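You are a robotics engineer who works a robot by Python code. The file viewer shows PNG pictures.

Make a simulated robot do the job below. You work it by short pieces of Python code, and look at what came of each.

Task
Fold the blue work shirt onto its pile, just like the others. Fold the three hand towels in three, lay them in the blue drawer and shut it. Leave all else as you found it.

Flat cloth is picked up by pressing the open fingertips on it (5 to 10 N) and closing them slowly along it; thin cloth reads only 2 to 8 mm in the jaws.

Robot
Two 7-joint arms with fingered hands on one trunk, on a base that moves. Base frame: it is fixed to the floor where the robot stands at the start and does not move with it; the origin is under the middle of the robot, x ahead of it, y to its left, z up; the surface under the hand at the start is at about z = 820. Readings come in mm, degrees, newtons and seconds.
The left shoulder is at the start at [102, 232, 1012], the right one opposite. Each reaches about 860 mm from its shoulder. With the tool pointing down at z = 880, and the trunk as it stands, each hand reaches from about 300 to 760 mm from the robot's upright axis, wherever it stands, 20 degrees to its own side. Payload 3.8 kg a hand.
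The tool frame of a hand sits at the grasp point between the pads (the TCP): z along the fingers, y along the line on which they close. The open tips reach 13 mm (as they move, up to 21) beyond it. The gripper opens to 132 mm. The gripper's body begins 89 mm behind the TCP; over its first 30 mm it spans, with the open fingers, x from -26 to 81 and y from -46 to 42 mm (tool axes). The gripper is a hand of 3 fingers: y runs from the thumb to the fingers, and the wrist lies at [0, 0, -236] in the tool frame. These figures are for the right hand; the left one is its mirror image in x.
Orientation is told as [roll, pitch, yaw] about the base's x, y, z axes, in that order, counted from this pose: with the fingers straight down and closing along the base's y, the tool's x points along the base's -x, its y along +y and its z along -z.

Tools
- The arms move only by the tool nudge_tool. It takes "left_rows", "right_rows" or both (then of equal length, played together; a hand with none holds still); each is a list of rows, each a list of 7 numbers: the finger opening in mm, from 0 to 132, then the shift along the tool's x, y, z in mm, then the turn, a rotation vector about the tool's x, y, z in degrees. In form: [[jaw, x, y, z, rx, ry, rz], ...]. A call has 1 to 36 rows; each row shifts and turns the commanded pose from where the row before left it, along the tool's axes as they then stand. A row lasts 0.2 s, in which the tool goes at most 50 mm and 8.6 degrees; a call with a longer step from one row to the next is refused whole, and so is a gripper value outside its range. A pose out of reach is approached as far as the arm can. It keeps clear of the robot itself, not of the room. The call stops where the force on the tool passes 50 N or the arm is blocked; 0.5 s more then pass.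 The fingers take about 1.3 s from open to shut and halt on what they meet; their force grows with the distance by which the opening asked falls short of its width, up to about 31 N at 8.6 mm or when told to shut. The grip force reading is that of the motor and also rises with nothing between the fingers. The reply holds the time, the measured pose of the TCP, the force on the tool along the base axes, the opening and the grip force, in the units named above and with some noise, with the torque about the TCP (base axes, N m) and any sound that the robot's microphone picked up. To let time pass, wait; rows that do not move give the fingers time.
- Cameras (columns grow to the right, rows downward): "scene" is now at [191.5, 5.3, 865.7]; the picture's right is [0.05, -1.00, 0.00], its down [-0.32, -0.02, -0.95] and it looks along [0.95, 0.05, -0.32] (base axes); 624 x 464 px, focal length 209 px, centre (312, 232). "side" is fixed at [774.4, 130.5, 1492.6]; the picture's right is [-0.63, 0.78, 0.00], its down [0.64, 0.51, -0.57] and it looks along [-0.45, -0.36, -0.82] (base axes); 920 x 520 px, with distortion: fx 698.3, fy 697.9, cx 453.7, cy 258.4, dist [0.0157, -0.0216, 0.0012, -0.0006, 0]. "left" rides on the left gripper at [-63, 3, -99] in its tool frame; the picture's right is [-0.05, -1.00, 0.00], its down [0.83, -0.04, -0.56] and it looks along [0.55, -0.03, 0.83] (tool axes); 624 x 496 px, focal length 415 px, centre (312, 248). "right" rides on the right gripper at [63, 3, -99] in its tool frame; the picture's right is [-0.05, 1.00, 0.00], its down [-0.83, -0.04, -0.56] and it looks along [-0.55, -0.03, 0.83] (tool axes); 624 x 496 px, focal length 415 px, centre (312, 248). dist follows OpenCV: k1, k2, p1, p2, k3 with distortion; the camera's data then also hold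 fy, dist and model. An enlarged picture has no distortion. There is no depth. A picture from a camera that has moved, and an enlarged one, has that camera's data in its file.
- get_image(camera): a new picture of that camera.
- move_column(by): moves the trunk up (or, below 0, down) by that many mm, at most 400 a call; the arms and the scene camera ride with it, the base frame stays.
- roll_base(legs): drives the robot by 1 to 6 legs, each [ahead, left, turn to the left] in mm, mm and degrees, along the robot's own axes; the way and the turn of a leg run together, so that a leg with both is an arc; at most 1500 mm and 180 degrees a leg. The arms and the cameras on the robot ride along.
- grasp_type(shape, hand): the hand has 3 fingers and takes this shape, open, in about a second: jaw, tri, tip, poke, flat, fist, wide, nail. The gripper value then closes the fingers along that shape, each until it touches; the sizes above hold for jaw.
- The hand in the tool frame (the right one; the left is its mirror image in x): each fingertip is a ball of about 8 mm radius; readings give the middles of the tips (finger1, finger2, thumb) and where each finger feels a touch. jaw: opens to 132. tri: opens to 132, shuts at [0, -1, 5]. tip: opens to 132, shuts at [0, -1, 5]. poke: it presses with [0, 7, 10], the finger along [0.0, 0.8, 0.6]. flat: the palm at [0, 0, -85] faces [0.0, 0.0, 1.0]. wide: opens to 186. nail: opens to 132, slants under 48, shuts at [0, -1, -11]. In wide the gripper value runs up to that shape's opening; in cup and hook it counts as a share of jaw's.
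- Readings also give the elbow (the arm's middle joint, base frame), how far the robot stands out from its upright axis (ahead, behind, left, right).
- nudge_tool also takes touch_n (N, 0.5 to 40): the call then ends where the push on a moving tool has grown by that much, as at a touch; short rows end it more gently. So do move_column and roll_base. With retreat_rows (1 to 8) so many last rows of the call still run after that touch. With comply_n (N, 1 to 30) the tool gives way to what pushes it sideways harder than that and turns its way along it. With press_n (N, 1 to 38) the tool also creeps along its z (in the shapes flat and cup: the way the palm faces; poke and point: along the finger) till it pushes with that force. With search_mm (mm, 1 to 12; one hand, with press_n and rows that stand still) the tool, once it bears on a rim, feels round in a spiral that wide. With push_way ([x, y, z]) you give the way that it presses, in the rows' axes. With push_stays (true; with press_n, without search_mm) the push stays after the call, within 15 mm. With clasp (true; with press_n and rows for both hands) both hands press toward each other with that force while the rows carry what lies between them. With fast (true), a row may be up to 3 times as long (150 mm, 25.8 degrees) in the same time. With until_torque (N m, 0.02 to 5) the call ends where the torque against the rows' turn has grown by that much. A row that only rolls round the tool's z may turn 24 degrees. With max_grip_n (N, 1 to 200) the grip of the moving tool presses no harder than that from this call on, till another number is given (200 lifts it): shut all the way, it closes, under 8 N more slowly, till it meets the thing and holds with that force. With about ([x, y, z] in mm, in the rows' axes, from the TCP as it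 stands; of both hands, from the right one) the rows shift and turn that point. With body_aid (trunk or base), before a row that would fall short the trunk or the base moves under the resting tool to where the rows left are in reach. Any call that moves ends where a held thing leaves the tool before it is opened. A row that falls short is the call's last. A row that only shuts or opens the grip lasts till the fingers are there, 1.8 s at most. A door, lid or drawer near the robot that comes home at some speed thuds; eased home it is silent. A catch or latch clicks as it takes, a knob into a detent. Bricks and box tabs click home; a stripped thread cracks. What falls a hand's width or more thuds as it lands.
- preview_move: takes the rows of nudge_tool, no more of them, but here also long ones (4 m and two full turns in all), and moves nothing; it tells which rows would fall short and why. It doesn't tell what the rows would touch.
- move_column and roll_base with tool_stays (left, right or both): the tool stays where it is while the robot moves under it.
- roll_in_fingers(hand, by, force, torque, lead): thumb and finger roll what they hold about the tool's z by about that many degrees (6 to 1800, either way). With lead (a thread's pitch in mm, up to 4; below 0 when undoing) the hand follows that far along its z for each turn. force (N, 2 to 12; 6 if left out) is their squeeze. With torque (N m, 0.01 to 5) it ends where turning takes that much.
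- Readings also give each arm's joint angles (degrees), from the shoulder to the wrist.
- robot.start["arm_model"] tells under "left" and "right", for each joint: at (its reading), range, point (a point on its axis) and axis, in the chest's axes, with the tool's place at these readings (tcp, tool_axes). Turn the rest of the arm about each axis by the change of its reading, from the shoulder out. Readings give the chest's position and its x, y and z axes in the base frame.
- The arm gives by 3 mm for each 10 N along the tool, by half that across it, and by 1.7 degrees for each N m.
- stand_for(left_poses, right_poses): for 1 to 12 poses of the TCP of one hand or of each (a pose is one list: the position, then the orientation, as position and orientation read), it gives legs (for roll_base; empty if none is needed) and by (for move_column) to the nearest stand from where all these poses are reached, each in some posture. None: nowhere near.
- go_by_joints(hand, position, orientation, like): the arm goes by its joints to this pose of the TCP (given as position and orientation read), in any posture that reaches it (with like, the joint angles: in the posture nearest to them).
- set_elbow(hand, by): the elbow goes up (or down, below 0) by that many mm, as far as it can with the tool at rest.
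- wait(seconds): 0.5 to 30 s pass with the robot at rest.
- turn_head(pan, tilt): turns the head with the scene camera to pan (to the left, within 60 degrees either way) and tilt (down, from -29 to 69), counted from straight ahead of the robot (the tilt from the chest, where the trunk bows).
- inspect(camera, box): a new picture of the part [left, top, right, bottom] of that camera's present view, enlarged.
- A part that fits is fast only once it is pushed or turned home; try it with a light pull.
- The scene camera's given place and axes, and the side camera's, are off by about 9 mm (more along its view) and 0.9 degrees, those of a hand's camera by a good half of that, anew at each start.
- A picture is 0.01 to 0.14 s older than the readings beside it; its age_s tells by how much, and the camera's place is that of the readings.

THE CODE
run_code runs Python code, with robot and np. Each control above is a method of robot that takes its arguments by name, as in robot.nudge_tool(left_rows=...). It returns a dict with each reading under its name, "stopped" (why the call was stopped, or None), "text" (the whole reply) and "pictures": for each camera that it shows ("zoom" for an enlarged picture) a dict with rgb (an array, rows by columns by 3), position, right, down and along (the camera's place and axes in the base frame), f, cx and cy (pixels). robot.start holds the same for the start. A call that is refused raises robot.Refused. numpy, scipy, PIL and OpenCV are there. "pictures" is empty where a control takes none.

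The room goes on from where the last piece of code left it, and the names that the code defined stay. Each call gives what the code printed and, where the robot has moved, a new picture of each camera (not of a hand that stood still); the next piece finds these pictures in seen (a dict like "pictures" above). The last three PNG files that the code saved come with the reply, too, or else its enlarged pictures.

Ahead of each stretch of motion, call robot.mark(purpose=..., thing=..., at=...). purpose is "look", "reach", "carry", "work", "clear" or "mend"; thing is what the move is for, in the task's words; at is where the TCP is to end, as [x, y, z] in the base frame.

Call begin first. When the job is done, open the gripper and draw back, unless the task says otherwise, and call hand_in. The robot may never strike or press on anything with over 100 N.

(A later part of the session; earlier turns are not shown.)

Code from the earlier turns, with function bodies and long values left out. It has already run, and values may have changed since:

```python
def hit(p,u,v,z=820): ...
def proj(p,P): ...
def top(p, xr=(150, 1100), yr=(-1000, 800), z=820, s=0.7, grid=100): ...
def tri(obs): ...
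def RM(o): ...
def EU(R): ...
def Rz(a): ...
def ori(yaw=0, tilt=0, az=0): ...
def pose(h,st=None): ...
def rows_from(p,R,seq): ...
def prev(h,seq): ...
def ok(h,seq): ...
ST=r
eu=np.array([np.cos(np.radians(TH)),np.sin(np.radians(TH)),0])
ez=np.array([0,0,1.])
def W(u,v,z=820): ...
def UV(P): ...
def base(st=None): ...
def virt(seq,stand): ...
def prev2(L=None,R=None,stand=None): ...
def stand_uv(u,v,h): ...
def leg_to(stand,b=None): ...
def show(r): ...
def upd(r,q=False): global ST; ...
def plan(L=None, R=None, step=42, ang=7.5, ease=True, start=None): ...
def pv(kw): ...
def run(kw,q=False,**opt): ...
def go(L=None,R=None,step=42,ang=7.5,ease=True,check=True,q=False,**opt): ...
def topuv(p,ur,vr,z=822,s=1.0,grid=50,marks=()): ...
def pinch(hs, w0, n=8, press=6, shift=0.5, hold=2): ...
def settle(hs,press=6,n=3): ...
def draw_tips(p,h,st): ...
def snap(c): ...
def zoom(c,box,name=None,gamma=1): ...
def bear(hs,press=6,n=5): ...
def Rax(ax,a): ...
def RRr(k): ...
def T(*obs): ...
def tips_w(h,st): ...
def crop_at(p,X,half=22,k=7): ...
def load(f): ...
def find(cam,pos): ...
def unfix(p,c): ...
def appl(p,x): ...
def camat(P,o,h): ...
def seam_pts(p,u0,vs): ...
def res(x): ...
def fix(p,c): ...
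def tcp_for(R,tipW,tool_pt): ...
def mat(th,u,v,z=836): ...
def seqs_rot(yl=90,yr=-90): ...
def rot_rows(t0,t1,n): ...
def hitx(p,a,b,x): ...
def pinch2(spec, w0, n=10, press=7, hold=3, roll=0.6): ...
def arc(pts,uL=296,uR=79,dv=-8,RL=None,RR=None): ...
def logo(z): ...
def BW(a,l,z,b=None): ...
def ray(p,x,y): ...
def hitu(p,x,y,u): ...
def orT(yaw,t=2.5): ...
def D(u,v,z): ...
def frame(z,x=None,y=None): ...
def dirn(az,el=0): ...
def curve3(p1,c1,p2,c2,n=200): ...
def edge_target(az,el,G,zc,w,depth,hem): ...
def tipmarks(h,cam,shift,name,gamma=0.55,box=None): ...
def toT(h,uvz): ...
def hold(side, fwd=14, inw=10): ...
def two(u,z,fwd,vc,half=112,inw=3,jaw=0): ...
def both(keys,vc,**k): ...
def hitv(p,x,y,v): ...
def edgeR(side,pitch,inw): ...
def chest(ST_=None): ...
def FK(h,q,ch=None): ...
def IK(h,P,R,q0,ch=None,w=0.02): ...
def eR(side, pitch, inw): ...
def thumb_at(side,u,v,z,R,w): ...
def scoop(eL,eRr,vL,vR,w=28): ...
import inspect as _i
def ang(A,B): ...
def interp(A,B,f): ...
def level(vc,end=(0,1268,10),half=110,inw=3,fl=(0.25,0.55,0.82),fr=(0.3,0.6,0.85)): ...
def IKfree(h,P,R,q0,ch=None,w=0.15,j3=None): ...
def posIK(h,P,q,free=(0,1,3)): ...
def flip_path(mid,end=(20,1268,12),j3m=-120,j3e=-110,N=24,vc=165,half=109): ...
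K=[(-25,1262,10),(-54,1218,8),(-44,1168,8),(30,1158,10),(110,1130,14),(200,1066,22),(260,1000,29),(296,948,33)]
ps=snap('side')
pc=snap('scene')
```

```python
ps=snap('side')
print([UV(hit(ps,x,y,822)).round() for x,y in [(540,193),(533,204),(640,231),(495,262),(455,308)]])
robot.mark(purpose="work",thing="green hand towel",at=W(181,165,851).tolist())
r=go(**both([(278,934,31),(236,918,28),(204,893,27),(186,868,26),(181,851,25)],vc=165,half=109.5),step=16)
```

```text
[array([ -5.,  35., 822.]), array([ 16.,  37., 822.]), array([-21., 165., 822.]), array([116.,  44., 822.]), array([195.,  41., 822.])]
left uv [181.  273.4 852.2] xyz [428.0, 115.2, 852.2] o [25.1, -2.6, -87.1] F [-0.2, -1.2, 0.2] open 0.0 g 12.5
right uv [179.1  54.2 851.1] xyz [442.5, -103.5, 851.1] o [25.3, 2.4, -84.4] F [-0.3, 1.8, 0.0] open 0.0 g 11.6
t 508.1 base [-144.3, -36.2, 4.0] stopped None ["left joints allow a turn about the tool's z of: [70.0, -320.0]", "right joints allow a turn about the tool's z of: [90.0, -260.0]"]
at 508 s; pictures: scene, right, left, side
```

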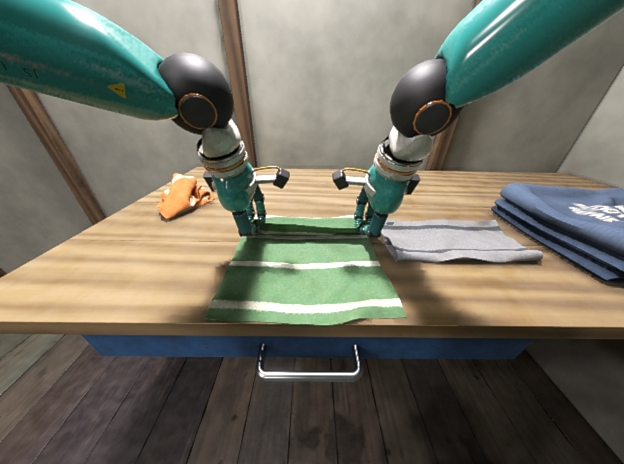

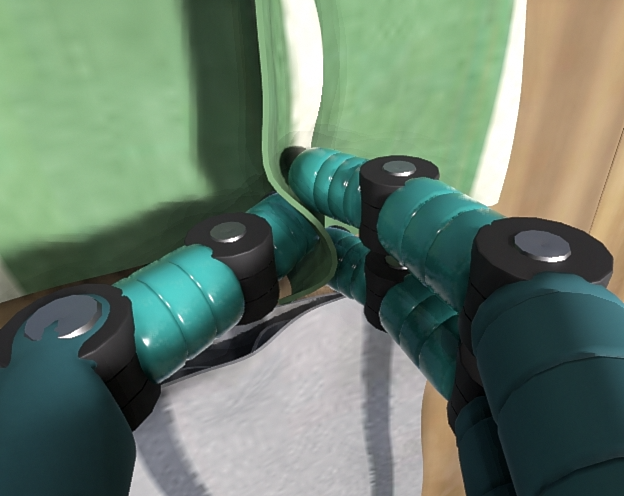

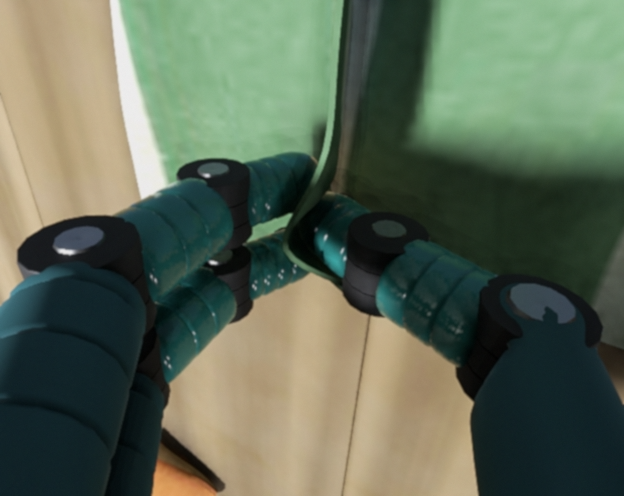

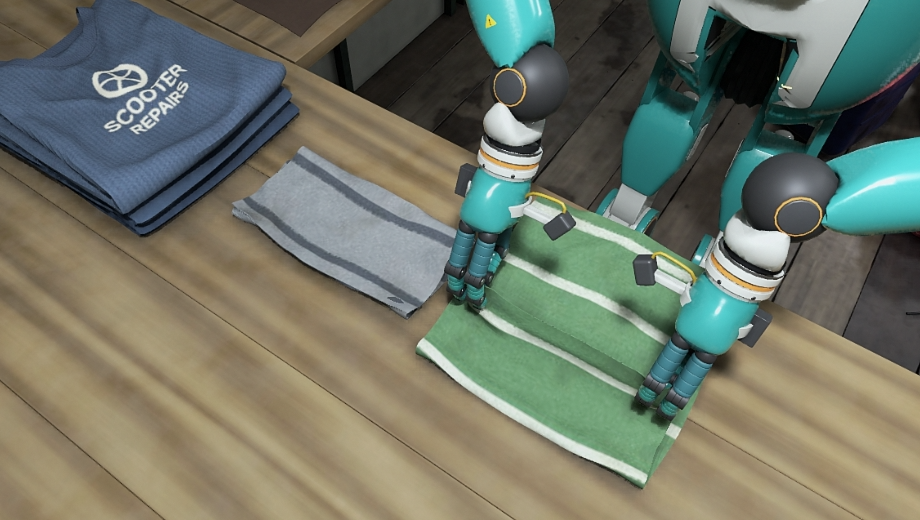

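```python
ps=snap('side')
im=topuv(ps,(-60,340),(-20,350),z=825,s=2.0); im.save('a.png')
print([UV(hit(ps,x,y,826)).round() for x,y in [(417,350),(530,432),(643,488)]])
```

```text
[array([263.,  38., 826.]), array([274., 184., 826.]), array([262., 302., 826.])]
at 508 s; pictures: a.png
```

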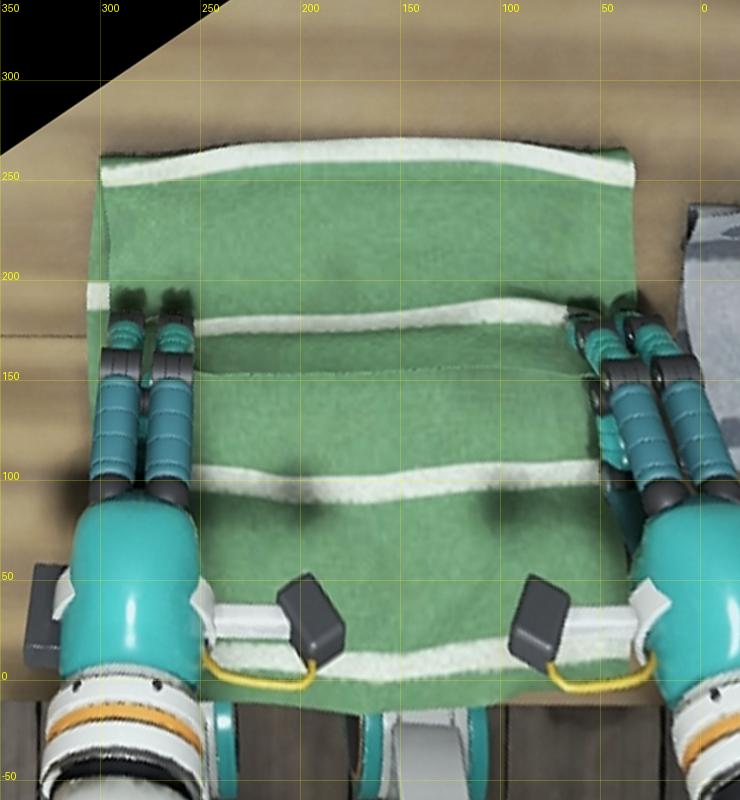

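```python
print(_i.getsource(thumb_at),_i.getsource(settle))
r=go(**both([(173,850,25)],vc=165,half=109.5),step=10,q=True)
robot.mark(purpose="reach",thing="green hand towel, near hem",at=W(30,165,850).tolist())
r=run({'left_rows':[[10,0,0,-1,0,0,0],[20,0,0,-3,0,0,0],[24,0,0,-6,0,0,0]],'right_rows':[[10,0,0,-1,0,0,0],[20,0,0,-3,0,0,0],[24,0,0,-6,0,0,0]]},q=True)
vL,vR=279,58
Lk=[(W(152,276,878),eR(1,64,4),24),(W(100,277,880),eR(1,63,8),24),thumb_at(1,36,vL,852,eR(1,62,12),24),thumb_at(1,26,vL,834,eR(1,62,12),24)]
Rk=[(W(152,54,878),eR(-1,64,4),24),(W(100,55,880),eR(-1,63,8),24),thumb_at(-1,36,vR,852,eR(-1,62,12),24),thumb_at(-1,26,vR,834,eR(-1,62,12),24)]
r=go(Lk,Rk,step=26)
```

```text
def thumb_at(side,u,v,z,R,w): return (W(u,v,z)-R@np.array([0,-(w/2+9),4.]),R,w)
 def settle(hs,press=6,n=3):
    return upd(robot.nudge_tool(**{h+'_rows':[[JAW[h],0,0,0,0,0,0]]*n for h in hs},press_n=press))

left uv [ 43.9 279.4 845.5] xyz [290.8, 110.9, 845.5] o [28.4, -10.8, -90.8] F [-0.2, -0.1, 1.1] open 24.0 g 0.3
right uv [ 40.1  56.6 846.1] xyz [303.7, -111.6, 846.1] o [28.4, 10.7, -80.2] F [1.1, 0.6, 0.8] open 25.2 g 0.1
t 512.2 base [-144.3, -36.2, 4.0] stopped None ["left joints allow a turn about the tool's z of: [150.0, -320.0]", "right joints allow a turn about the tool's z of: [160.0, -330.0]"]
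at 512 s; pictures: scene, right, left, side
```

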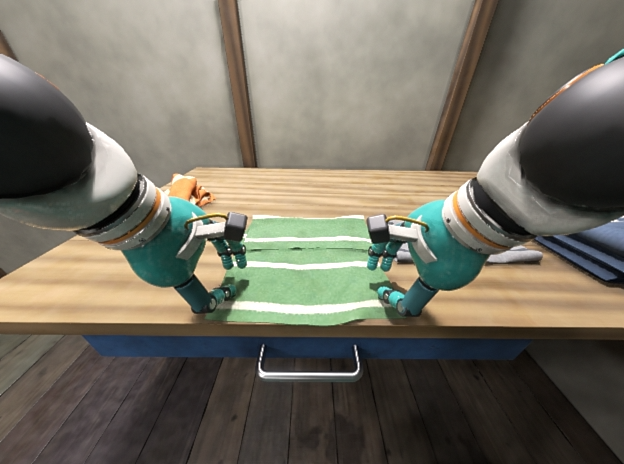

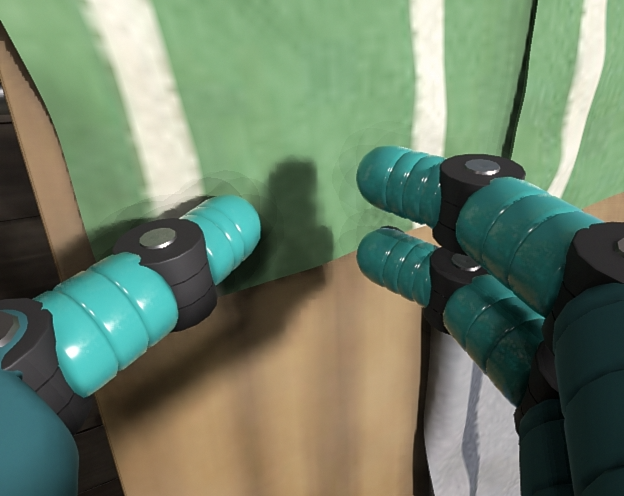

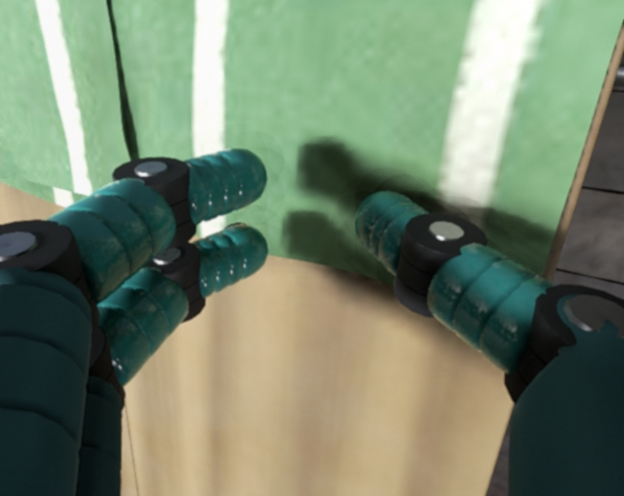

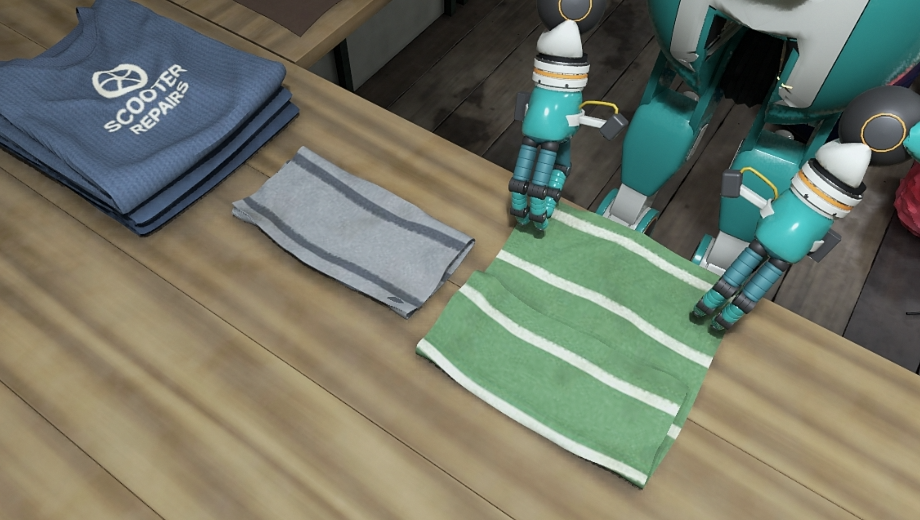

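```python
robot.mark(purpose="work",thing="green hand towel, near hem",at=W(11,165,842).tolist())
kw={}
for h in ('left','right'):
    R=pose(h)[1]; d=R.T@(-eu); print(R.T@(-ez))
    kw[h+'_rows']=[[24,0,0,0,0,0,0]]*4+[[24,*(d*s).tolist(),0,0,0] for s in (3,5,6,6,6,5)]
r=run(kw,press_n=4,push_way=[0,-0.47,0.88])
for h in ('left','right'): print([UV(t).round(1) for t in tips_w(h,ST)])
```

```text
[ 0.18738131 -0.4671996   0.86406758]
[-0.18566662 -0.46735443  0.86435394]
left uv [ 13.1 279.1 843.9] xyz [260.1, 108.3, 843.9] o [28.5, -10.8, -90.9] F [3.0, -0.5, 5.7] open 23.8 g 0.1
right uv [ 11.1  58.2 843.2] xyz [274.7, -112.1, 843.2] o [28.6, 10.8, -80.1] F [1.5, 0.1, 5.5] open 25.0 g 0.1
t 514.7 base [-144.3, -36.2, 4.0] stopped None ["left joints allow a turn about the tool's z of: [150.0, -320.0]", "right joints allow a turn about the tool's z of: [160.0, -330.0]"]
[array([ 31.9, 266.8, 851.3]), array([ 33.4, 290.4, 846.6]), array([ -3.3, 278.8, 830.2])]
[array([ 29.9,  70.7, 851. ]), array([ 31.8,  48. , 845.9]), array([ -4.8,  59.5, 831.2])]
at 515 s; pictures: scene, right, left, side
```

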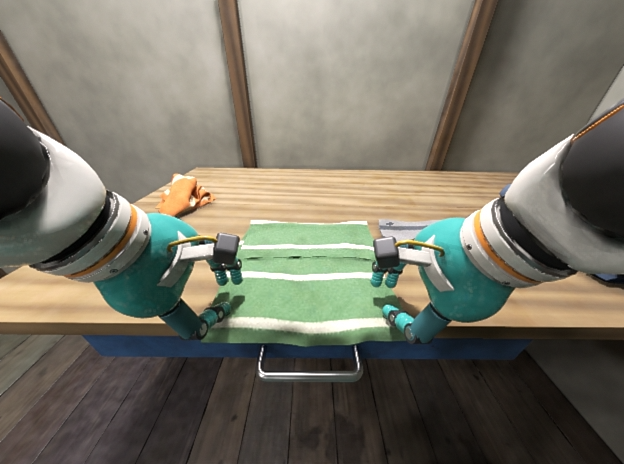

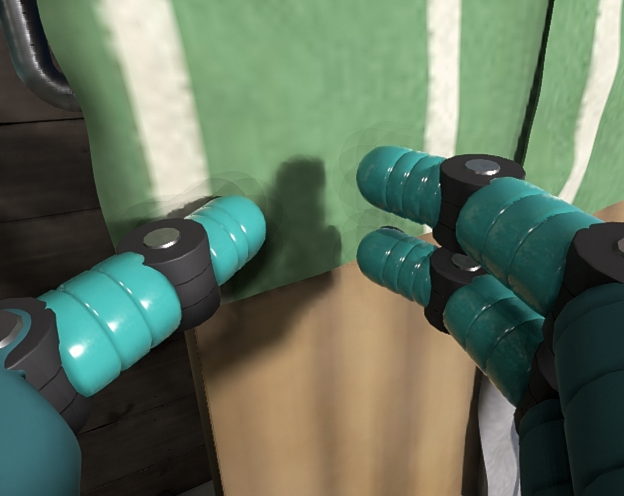

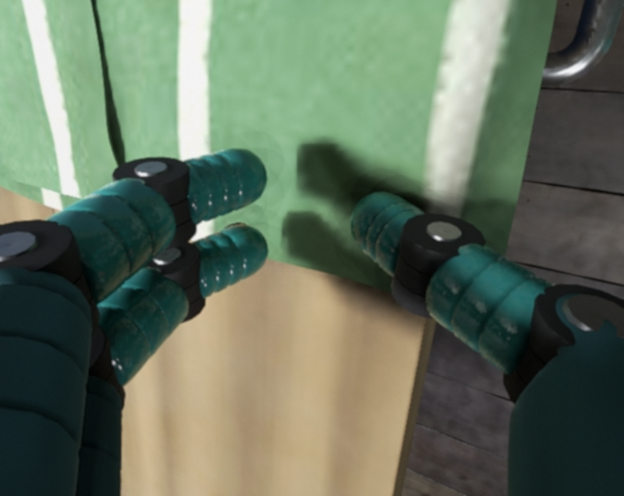

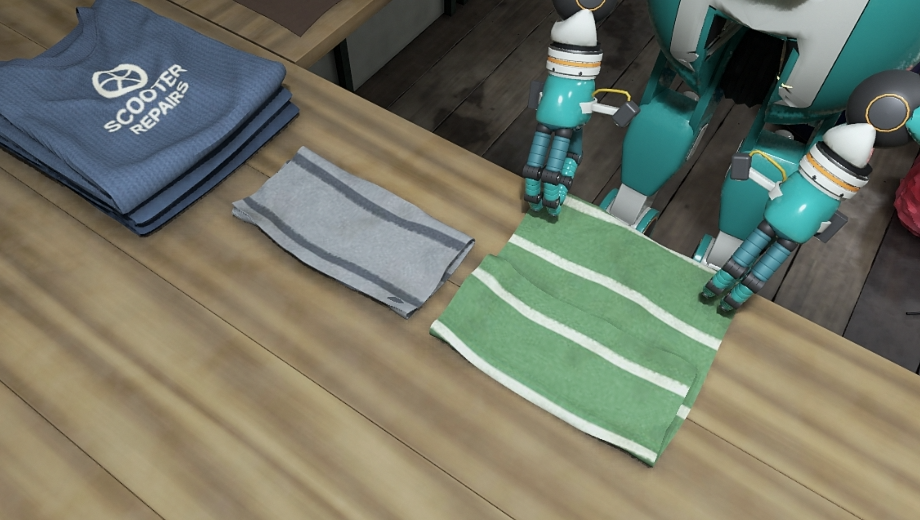

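```python
robot.mark(purpose="reach",thing="green hand towel, near hem",at=W(-66,165,828).tolist())
K=[(8,858,58,14,25),(-22,866,45,22,27),(-58,854,29,29,28),(-66,828,25,30,28)]
Lk=[(W(u,281,z),eR(1,p_,i_),w) for u,z,p_,i_,w in K]; Rk=[(W(u,56,z),eR(-1,p_,i_),w) for u,z,p_,i_,w in K]
r=go(Lk,Rk,step=24)
ps=snap('side'); pl=snap('left'); pr=snap('right')
im=topuv(ps,(-60,300),(-20,350),z=823,s=2.0); im.save('a.png')
```

```text
left uv [-65.6 282.8 824.6] xyz [181.4, 106.1, 824.6] o [67.7, -12.1, -113.2] F [-0.6, 0.0, -0.1] open 27.8 g 0.1
right uv [-67.2  57.2 826.3] xyz [196.7, -119.0, 826.3] o [67.7, 12.1, -58.1] F [-0.1, -0.3, 0.6] open 26.6 g 0.0
t 517.5 base [-144.3, -36.2, 4.0] stopped None ["left joints allow a turn about the tool's z of: [0.0, -100.0]", "right joints allow a turn about the tool's z of: [210.0, -320.0]"]
at 517 s; pictures: scene, right, left, side, a.png
```

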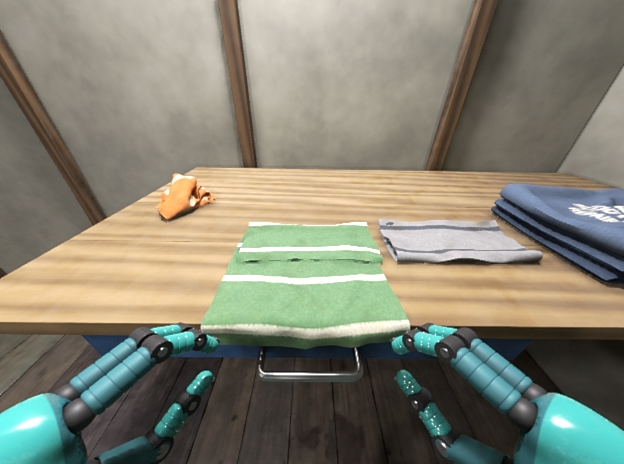

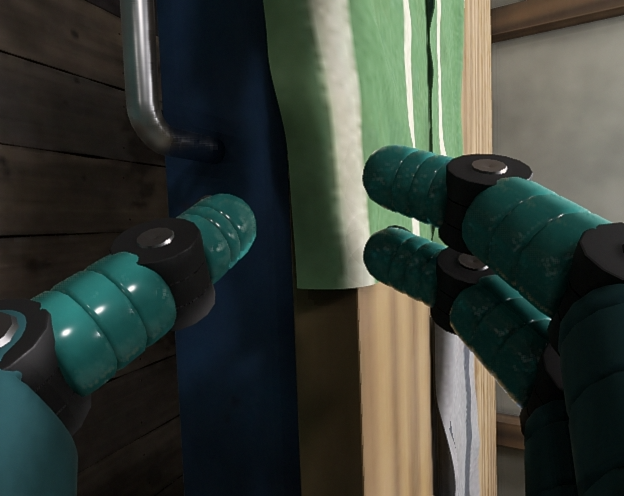

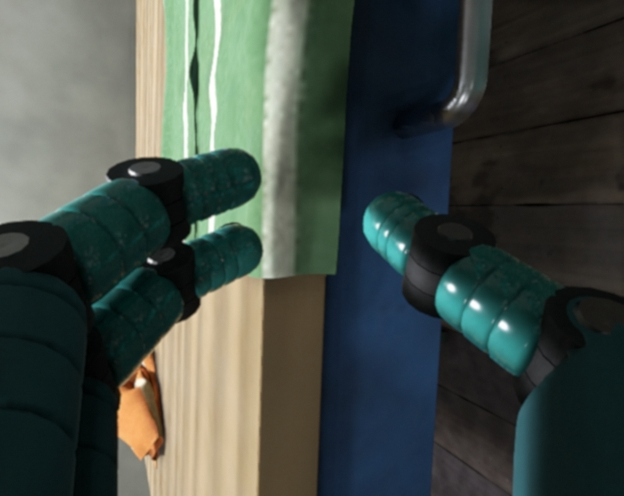

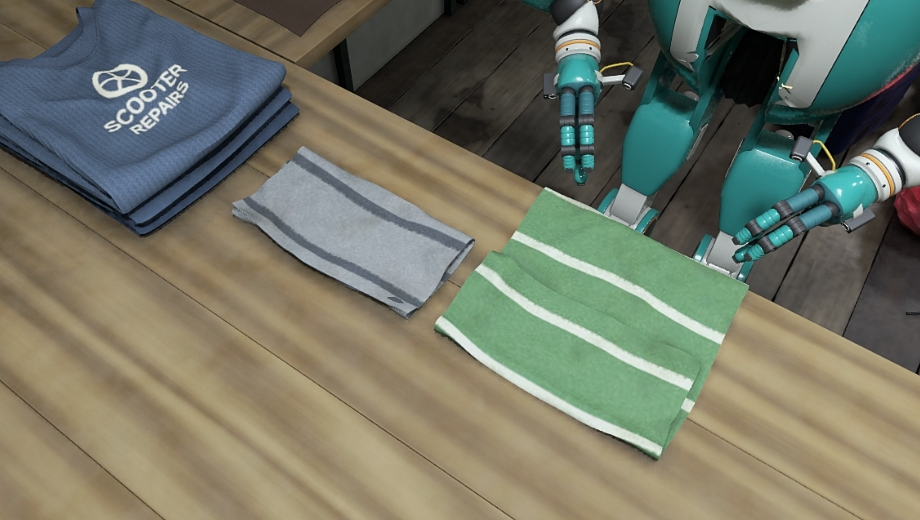

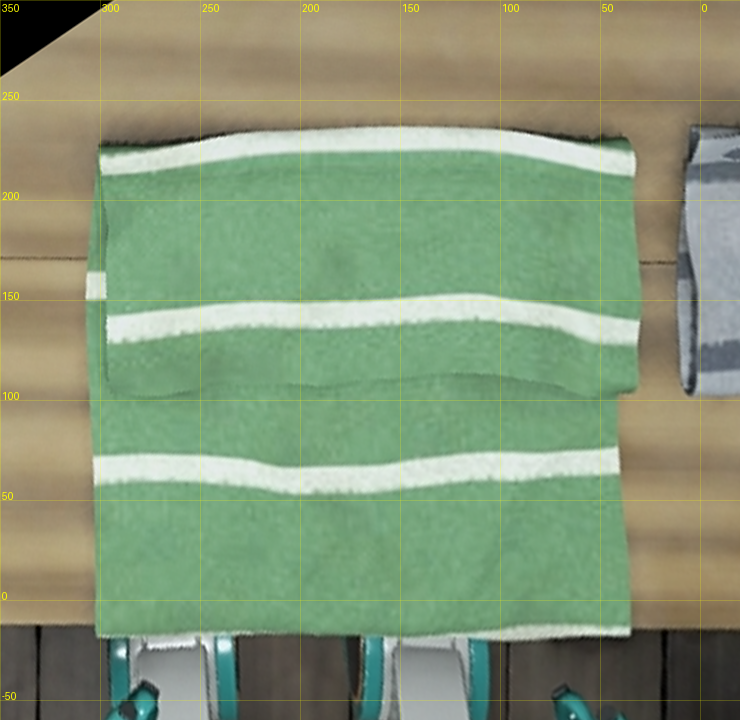

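```python
print(ST['right_joint angles'],ST['left_joint angles'])
zl=zoom('left',[220,150,400,300],'a.png',gamma=0.6); zr=zoom('right',[240,170,420,320],'b.png',gamma=0.6)
zc=zoom('scene',[180,290,440,380],'c.png',gamma=0.6)
for nm,p_,pts in (('L',pl,[(335,274),(264,279),(325,275),(262,330),(323,330)]),('R',pr,[(297,289),(372,286),(358,289),(360,330),(295,330)])):
    v0={'L':302,'R':35}[nm]
    print(nm,[hitv(p_,x,y,v0).round(1) for x,y in pts[:3]],[UV(hit(p_,x,y,820)).round(1) for x,y in pts[3:4]],[hitu(p_,x,y,-14).round(1) for x,y in pts[3:5]])
```

```text
[63.4, 55.7, -123.0, 132.5, -49.4, -73.3, 129.8] [-17.9, 28.1, -24.4, 131.1, -163.1, 27.8, -169.8]
L [array([-14.6, 302. , 786.5]), array([-22.1, 302. , 821.6]), array([-16.7, 302. , 792.5])] [array([-17.1, 322.9, 820. ])] [array([-14. , 323.8, 818.8]), array([-14. , 326.2, 791.1])]
R [array([-25. ,  35. , 798.6]), array([-12.5,  35. , 823.9]), array([-20.2,  35. , 821.2])] [array([-16.5,  18.9, 820. ])] [array([-14. ,  18.2, 819. ]), array([-14. ,  15.9, 790.6])]
at 517 s; pictures: a.png, b.png, c.png
```

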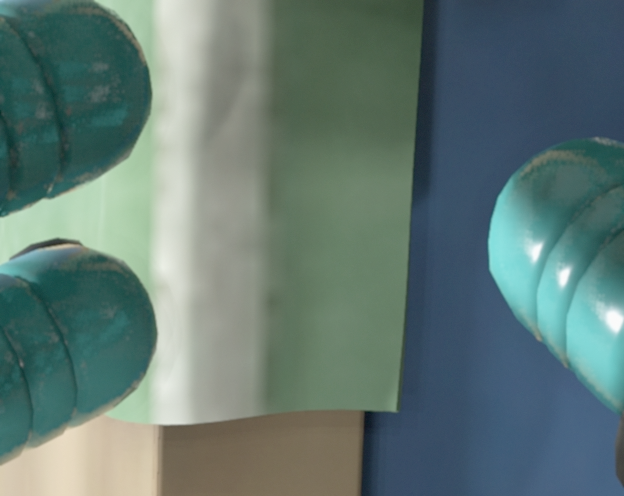

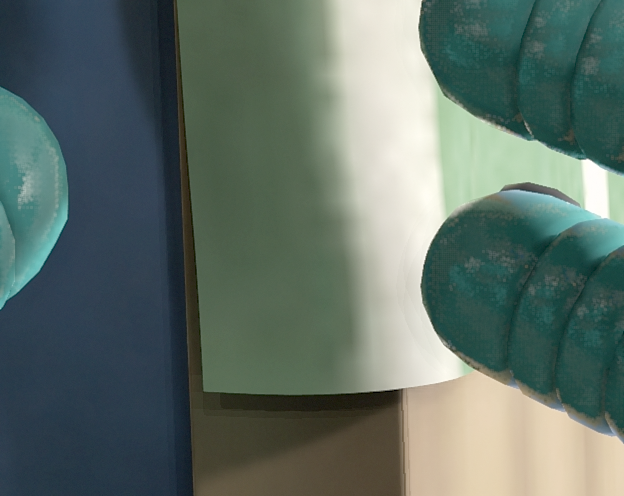

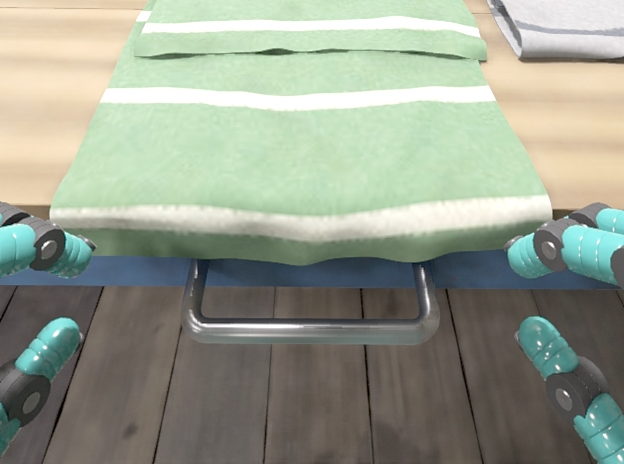

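```python
zc=zoom('scene',[190,310,270,365],'a.png',gamma=0.6); zc2=zoom('scene',[345,310,425,365],'b.png',gamma=0.6)
print(zc['position'],UV(zc['position']),UV(pl['position']),UV(pr['position']))
```

```text
[  68.32216891  -22.89752174 1070.26156835] [-188.   162.7 1070.3] [-168.3  279.8  876. ] [-160.4   59.5  875. ]
at 517 s; pictures: a.png, b.png
```

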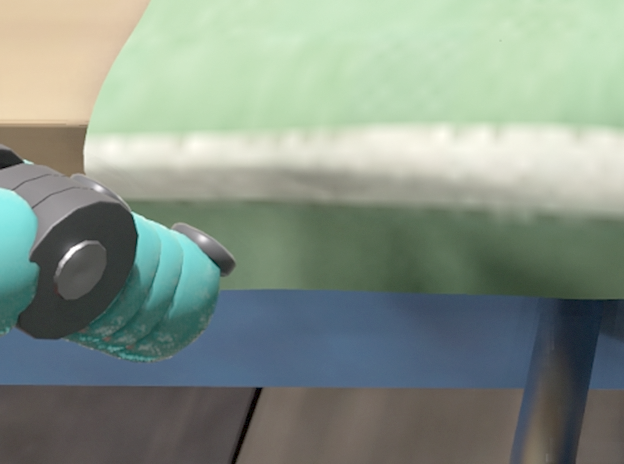

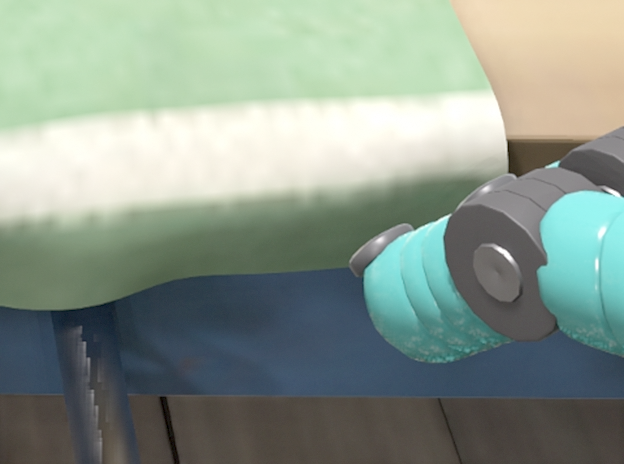

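```python
print('L hem',curve3(zl,[(403,330),(410,200),(416,80),(421,10)],zc,[(60,288),(220,290),(400,292),(540,298),(620,300)]))
print('R hem',curve3(zr,[(200,330),(192,200),(183,80),(178,10)],zc2,[(520,262),(350,268),(180,279),(110,303),(50,310),(0,306)]))
# table edges for reference
print('L top edge',curve3(zl,[(160,440),(160,490)],zc,[(-200,121),(0,123),(85,125)]))
print('R top edge',curve3(zr,[(403,420),(405,490)],zc2,[(505,139),(600,139),(800,141)]))
print('L stripe lower',curve3(zl,[(268,400),(270,300),(272,200)],zc,[(85,198),(130,200),(300,200),(450,205)]))
print('handle post L',T((pl,400,126),(zc,570,298)), 'bar',hitu(pl,470,10,-42),hitu(pr,140,10,-42))
```

```text
L hem [[-34.4 290.  797.3   0. ]
 [-34.8 275.4 797.4   0.1]
 [-35.  262.1 797.3   0. ]
 [-35.3 254.4 797.2   0. ]]
R hem [[-38.2  44.  806.    0. ]
 [-38.5  57.2 806.    0.1]
 [-38.8  69.4 805.8   0.1]
 [-39.2  76.5 805.8   0.1]]
L top edge [[-22.5 306.3 823.7   3.5]
 [-19.6 310.7 821.    1.1]]
R top edge [[-27.8  33.6 823.8   0. ]
 [-27.8  26.3 823.8   0. ]]
L stripe lower [[-25.9 298.8 809.9   0. ]
 [-26.3 287.3 810.3   0. ]
 [-26.7 275.9 810.6   0. ]]
handle post L (array([-17. , 237.5, 759.2]), array([2., 2.])) bar [-42.  193.2 744.8] [-42.  144.1 744.6]
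at 517 s; pictures: none, as the robot has not moved
```

```python
def scoop2(eu_L,eu_R,vL,vR,RL,RR):
    pL=[(-32,781,40),(-9.7,781,42),(-10,791,38),(-13,803,32),(-14.5,816,28),(-13,834,28)]
    pR=[(-32,787,35),(-9.7,787,37),(-10,796,33),(-13,808,30),(-12.5,820,28),(-7,836,28)]
    return [thumb_at(1,eu_L+a,vL,z,RL,w) for a,z,w in pL],[thumb_at(-1,eu_R+a,vR,z,RR,w) for a,z,w in pR]
FO=[(-14,876,32),(13,912,42),(53,937,53),(95,944,63),(141,932,73),(176,902,80),(193,874,84),(197,858,85)]
for pL_,iL in [(25,30),(30,30),(30,22),(35,25),(25,20)]:
    Lk,Rk=scoop2(-16,-16,280,57,eR(1,pL_,iL),eR(-1,25,30))
    L2=Lk+[(W(u,279,z),eR(1,max(p_,pL_+3),iL),0) for u,z,p_ in FO]; R2=Rk+[(W(u,58,z),eR(-1,p_,30),0) for u,z,p_ in FO]
    print(pL_,iL,prev2(L2,R2)[:330])
```

```text
25 30 every row is in reach
30 30 every row is in reach
30 22 left hand would fall short: row 1, 2, 3, 4, 5, 6, 7, 8 (row 1: joint 5, 7 at its end (1 is at the shoulder); short by 16.0 mm and 5.0 degrees; another posture of the arm reaches the last pose; with body_aid the robot looks for a place from which the rows are in reach)
35 25 every row is in reach
25 20 left hand would fall short: row 1, 2, 3, 4, 5, 6, 7, 8 (row 1: joint 5, 7 at its end (1 is at the shoulder); short by 23.0 mm and 8.0 degrees; another posture of the arm reaches the last pose; with body_aid the robot looks for a place from which the rows are in reach)
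at 517 s; pictures: scene, side
```

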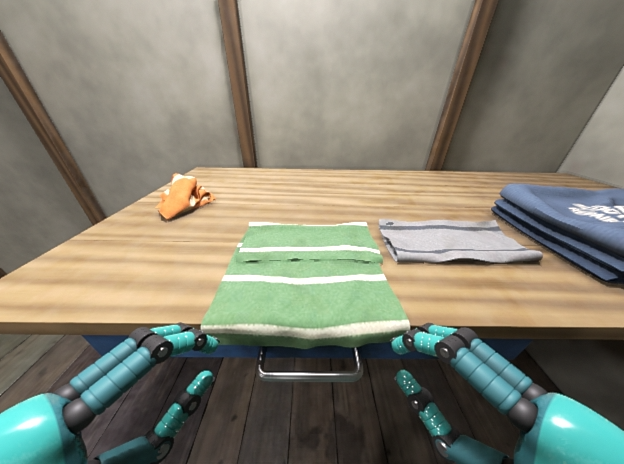

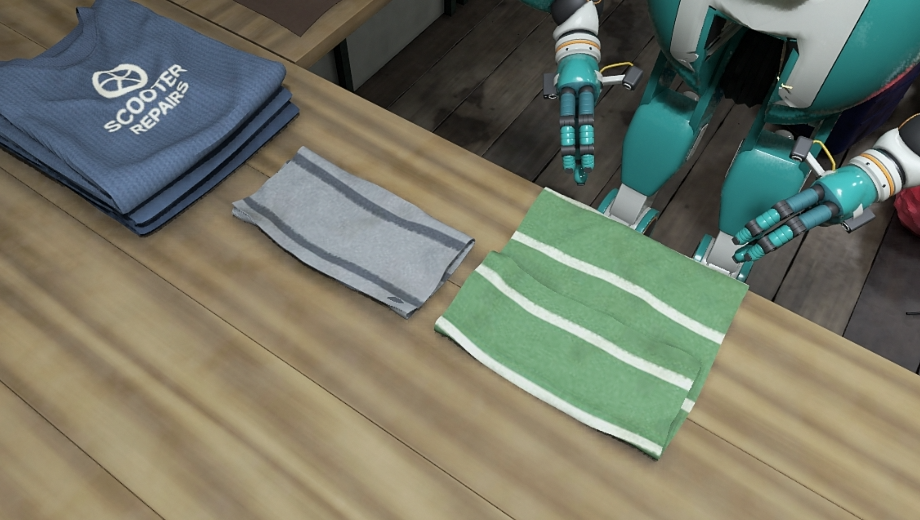

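```python
RL_,RR_=eR(1,28,31),eR(-1,25,30)
Lk,Rk=scoop2(-16,-16,280,57,RL_,RR_)
robot.mark(purpose="reach",thing="green hand towel, near hem",at=Lk[-1][0].tolist())
r=go(Lk[:2],Rk[:2],step=10,q=False)
for h in ('left','right'): print([UV(t).round(1) for t in tips_w(h,ST)])
```

```text
left uv [-15.7 281.  810. ] xyz [231.3, 108.0, 810.0] o [65.8, -13.7, -113.9] F [-0.1, -0.4, -0.3] open 40.8 g 0.0
right uv [-16.4  54.7 813.9] xyz [247.5, -117.7, 813.9] o [67.9, 12.1, -58.2] F [0.2, 0.3, -0.3] open 35.1 g 0.0
t 519.7 base [-144.3, -36.2, 4.0] stopped None ["left joints allow a turn about the tool's z of: [10.0, -100.0]", "right joints allow a turn about the tool's z of: [200.0, -320.0]"]
[array([ -3.4, 268.6, 836.4]), array([  7.6, 288.3, 831. ]), array([-26.4, 279.5, 781.2])]
[array([ -6.7,  67.8, 838.1]), array([  3.8,  46.3, 833.2]), array([-24.1,  57.3, 786.5])]
at 520 s; pictures: scene, right, left, side
```

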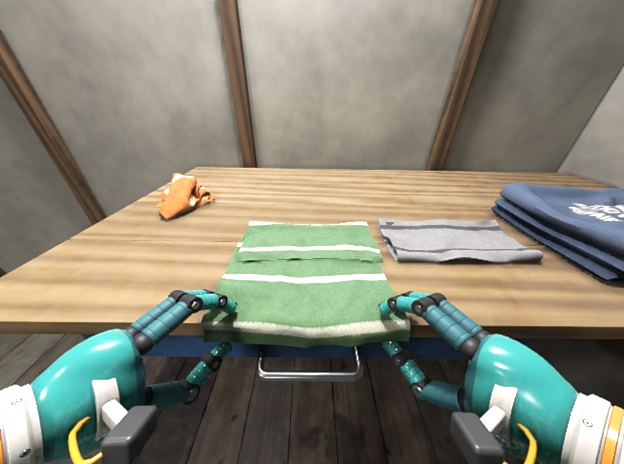

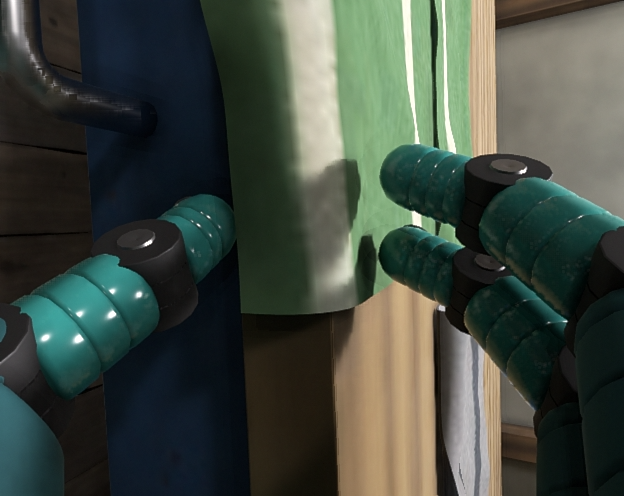

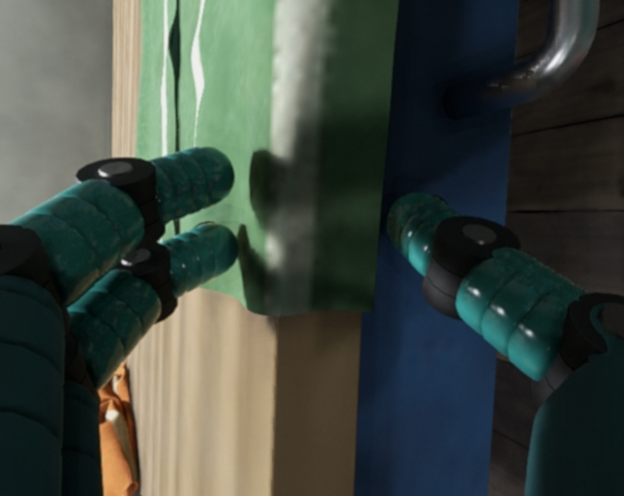

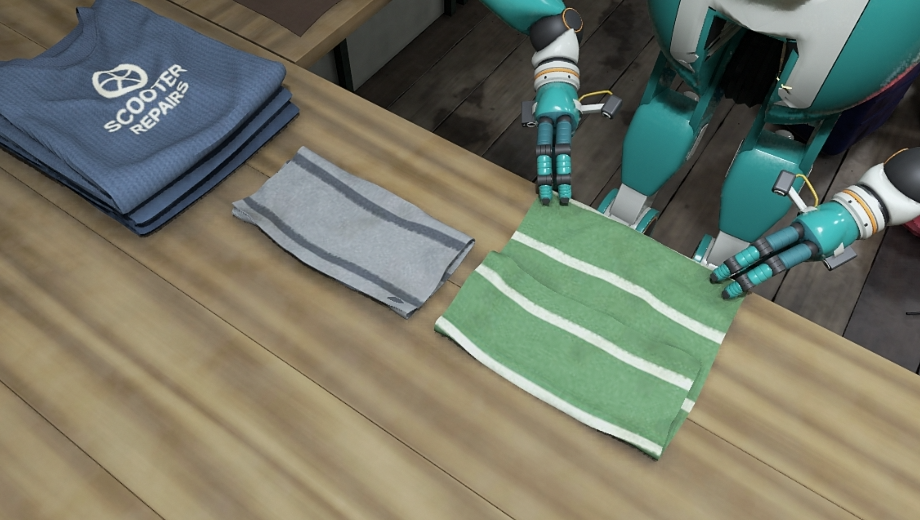

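```python
pL=[(-7.8,782,42),(-9.5,790,39),(-12.5,803,32),(-14.5,816,28),(-13,834,28)]
pR=[(-8.8,789,36),(-10,797,33),(-12.5,808,30),(-12.5,820,28),(-7,836,28)]
Lk=[thumb_at(1,-16+a,280,z,RL_,w) for a,z,w in pL]; Rk=[thumb_at(-1,-16+a,57,z,RR_,w) for a,z,w in pR]
r=go(Lk,Rk,step=7)
for h in ('left','right'): print([UV(t).round(1) for t in tips_w(h,ST)])
```

```text
left uv [-21.5 283.  854.8] xyz [225.3, 109.6, 854.8] o [65.5, -14.4, -113.8] F [0.4, -0.1, -0.4] open 27.1 g 0.0
right uv [-17.3  53.9 857.9] xyz [246.7, -118.5, 857.9] o [67.8, 12.1, -58.3] F [-0.2, 0.1, 0.6] open 28.5 g 0.1
t 521.6 base [-144.3, -36.2, 4.0] stopped None ["left joints allow a turn about the tool's z of: [20.0, -90.0]", "right joints allow a turn about the tool's z of: [200.0, -320.0]"]
[array([-13.5, 270.1, 874.6]), array([ -1.5, 290.5, 869. ]), array([-29.9, 281.7, 833.6])]
[array([ -9.3,  67.1, 878.2]), array([  2. ,  45.8, 873.3]), array([-24. ,  56.3, 835. ])]
at 522 s; pictures: scene, right, left, side
```

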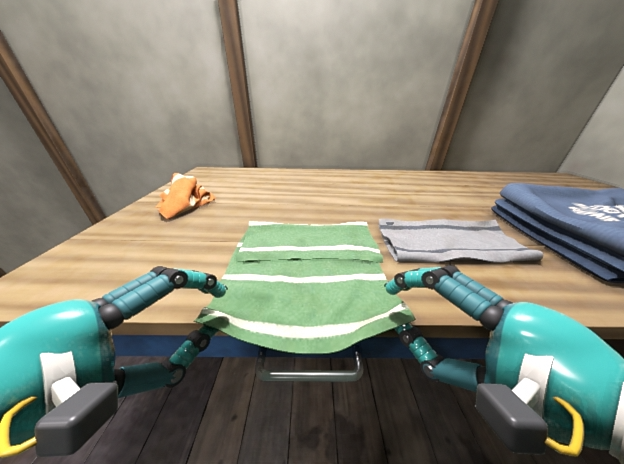

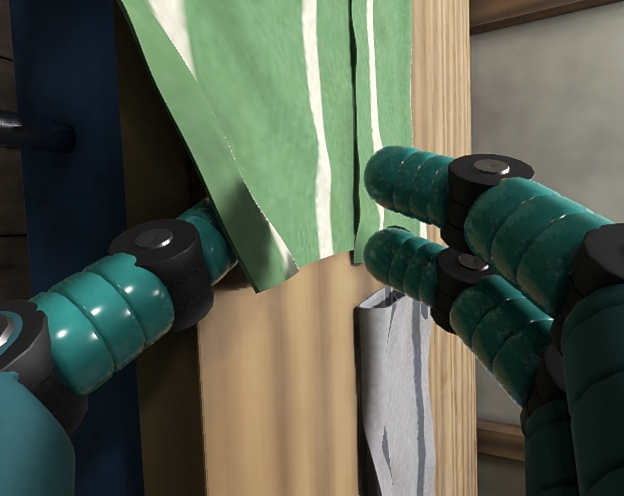

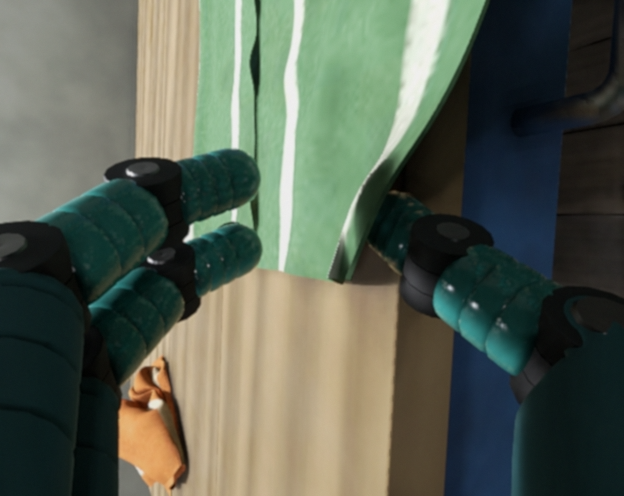

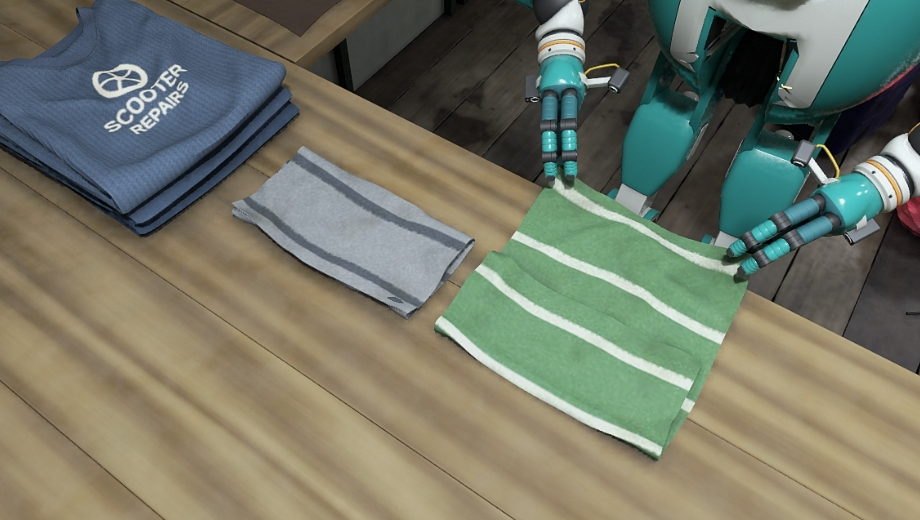

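```python
rowsL=[[21,0,-3,3,0,0,0],[13,0,-4,2,0,0,0],[5,0,-4,1,0,0,0],[0,0,-1,0,0,0,0]]+[[0]*7]*3
rowsR=[[21,0,-3,2,0,0,0],[13,0,-4,1,0,0,0],[5,0,-4,0,0,0,0],[0,0,-1,0,0,0,0]]+[[0]*7]*3
r=run({'left_rows':rowsL,'right_rows':rowsR},max_grip_n=12)
print(ST['left_fingertips'],ST['right_fingertips'])
```

```text
left uv [-23.4 280.2 842.8] xyz [223.7, 106.7, 842.8] o [65.7, -14.3, -114.0] F [-0.4, 0.7, 0.3] open 0.0 g 11.8
right uv [-17.9  55.4 845.5] xyz [246.0, -117.1, 845.5] o [67.8, 12.1, -58.1] F [0.6, 0.4, -0.1] open 0.0 g 7.0
t 523.5 base [-144.3, -36.2, 4.0] stopped None ["left joints allow a turn about the tool's z of: [10.0, -90.0]", "right joints allow a turn about the tool's z of: [200.0, -320.0]"]
[[-12.1, 4.6, 7.3], [11.7, 5.1, 7.3], [0.5, -8.2, 5.2]] [[12.0, 4.9, 7.0], [-11.3, 5.6, 6.8], [0.1, -7.5, 6.5]]
at 523 s; pictures: scene, right, left, side
```

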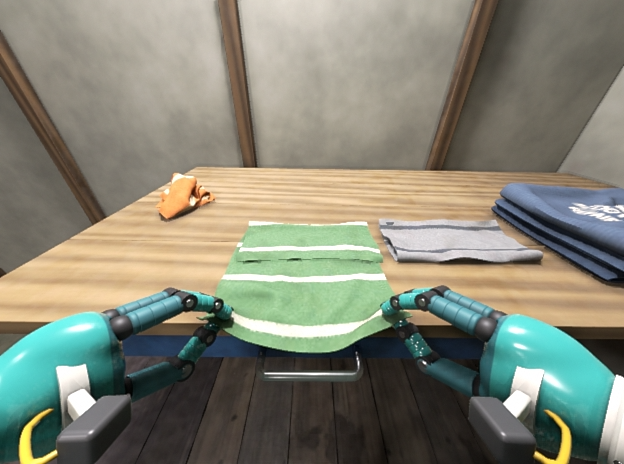

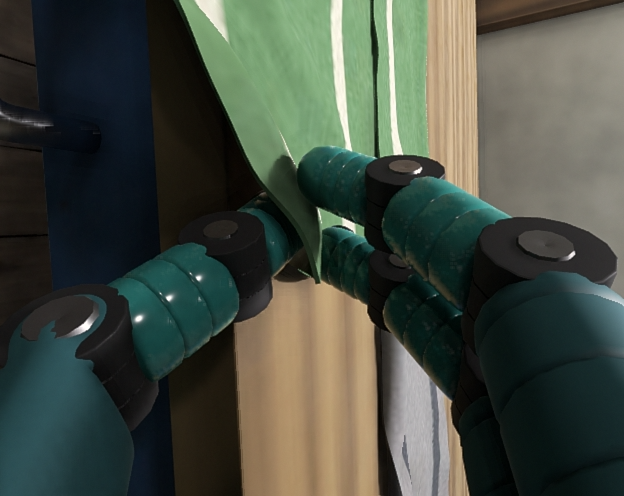

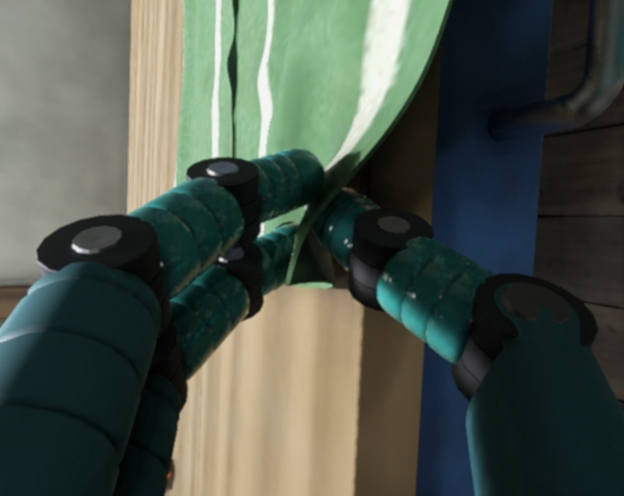

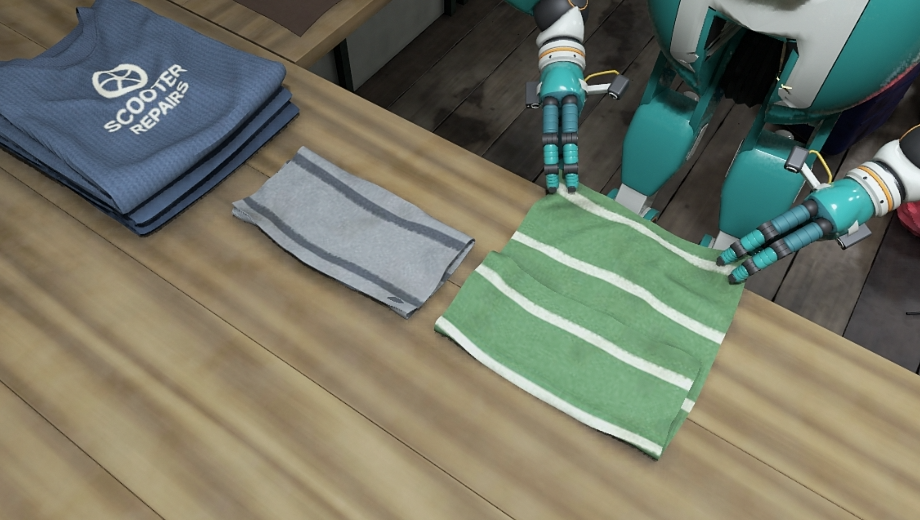

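```python
robot.mark(purpose="work",thing="green hand towel",at=W(197,168,858).tolist())
n=len(FO)
Lk=[(W(u-2,281+4*(i+1)/n,z),eR(1,max(p_,33),30-3*i/n),0) for i,(u,z,p_) in enumerate(FO)]
Rk=[(W(u+1,55-4*(i+1)/n,z),eR(-1,p_,30-3*i/n),0) for i,(u,z,p_) in enumerate(FO)]
kw=plan(Lk,Rk,step=18); print(pv(kw)[:200])
kw={k:[[0]*7]+v for k,v in kw.items()}
r=run(kw)
```

```text
every row is in reach
left uv [195.2 284.  856.1] xyz [441.4, 126.8, 856.1] o [5.5, -27.2, -87.9] F [-0.7, 0.2, 0.6] open 0.0 g 11.8
right uv [196.2  52.4 859.9] xyz [459.7, -104.0, 859.9] o [6.4, 27.7, -82.8] F [1.1, 0.4, 0.3] open 0.0 g 12.5
t 527.8 base [-144.3, -36.2, 4.0] stopped None ["left joints allow a turn about the tool's z of: [10.0, -350.0]", "right joints allow a turn about the tool's z of: [0.0, -360.0]"]
at 528 s; pictures: scene, right, left, side
```

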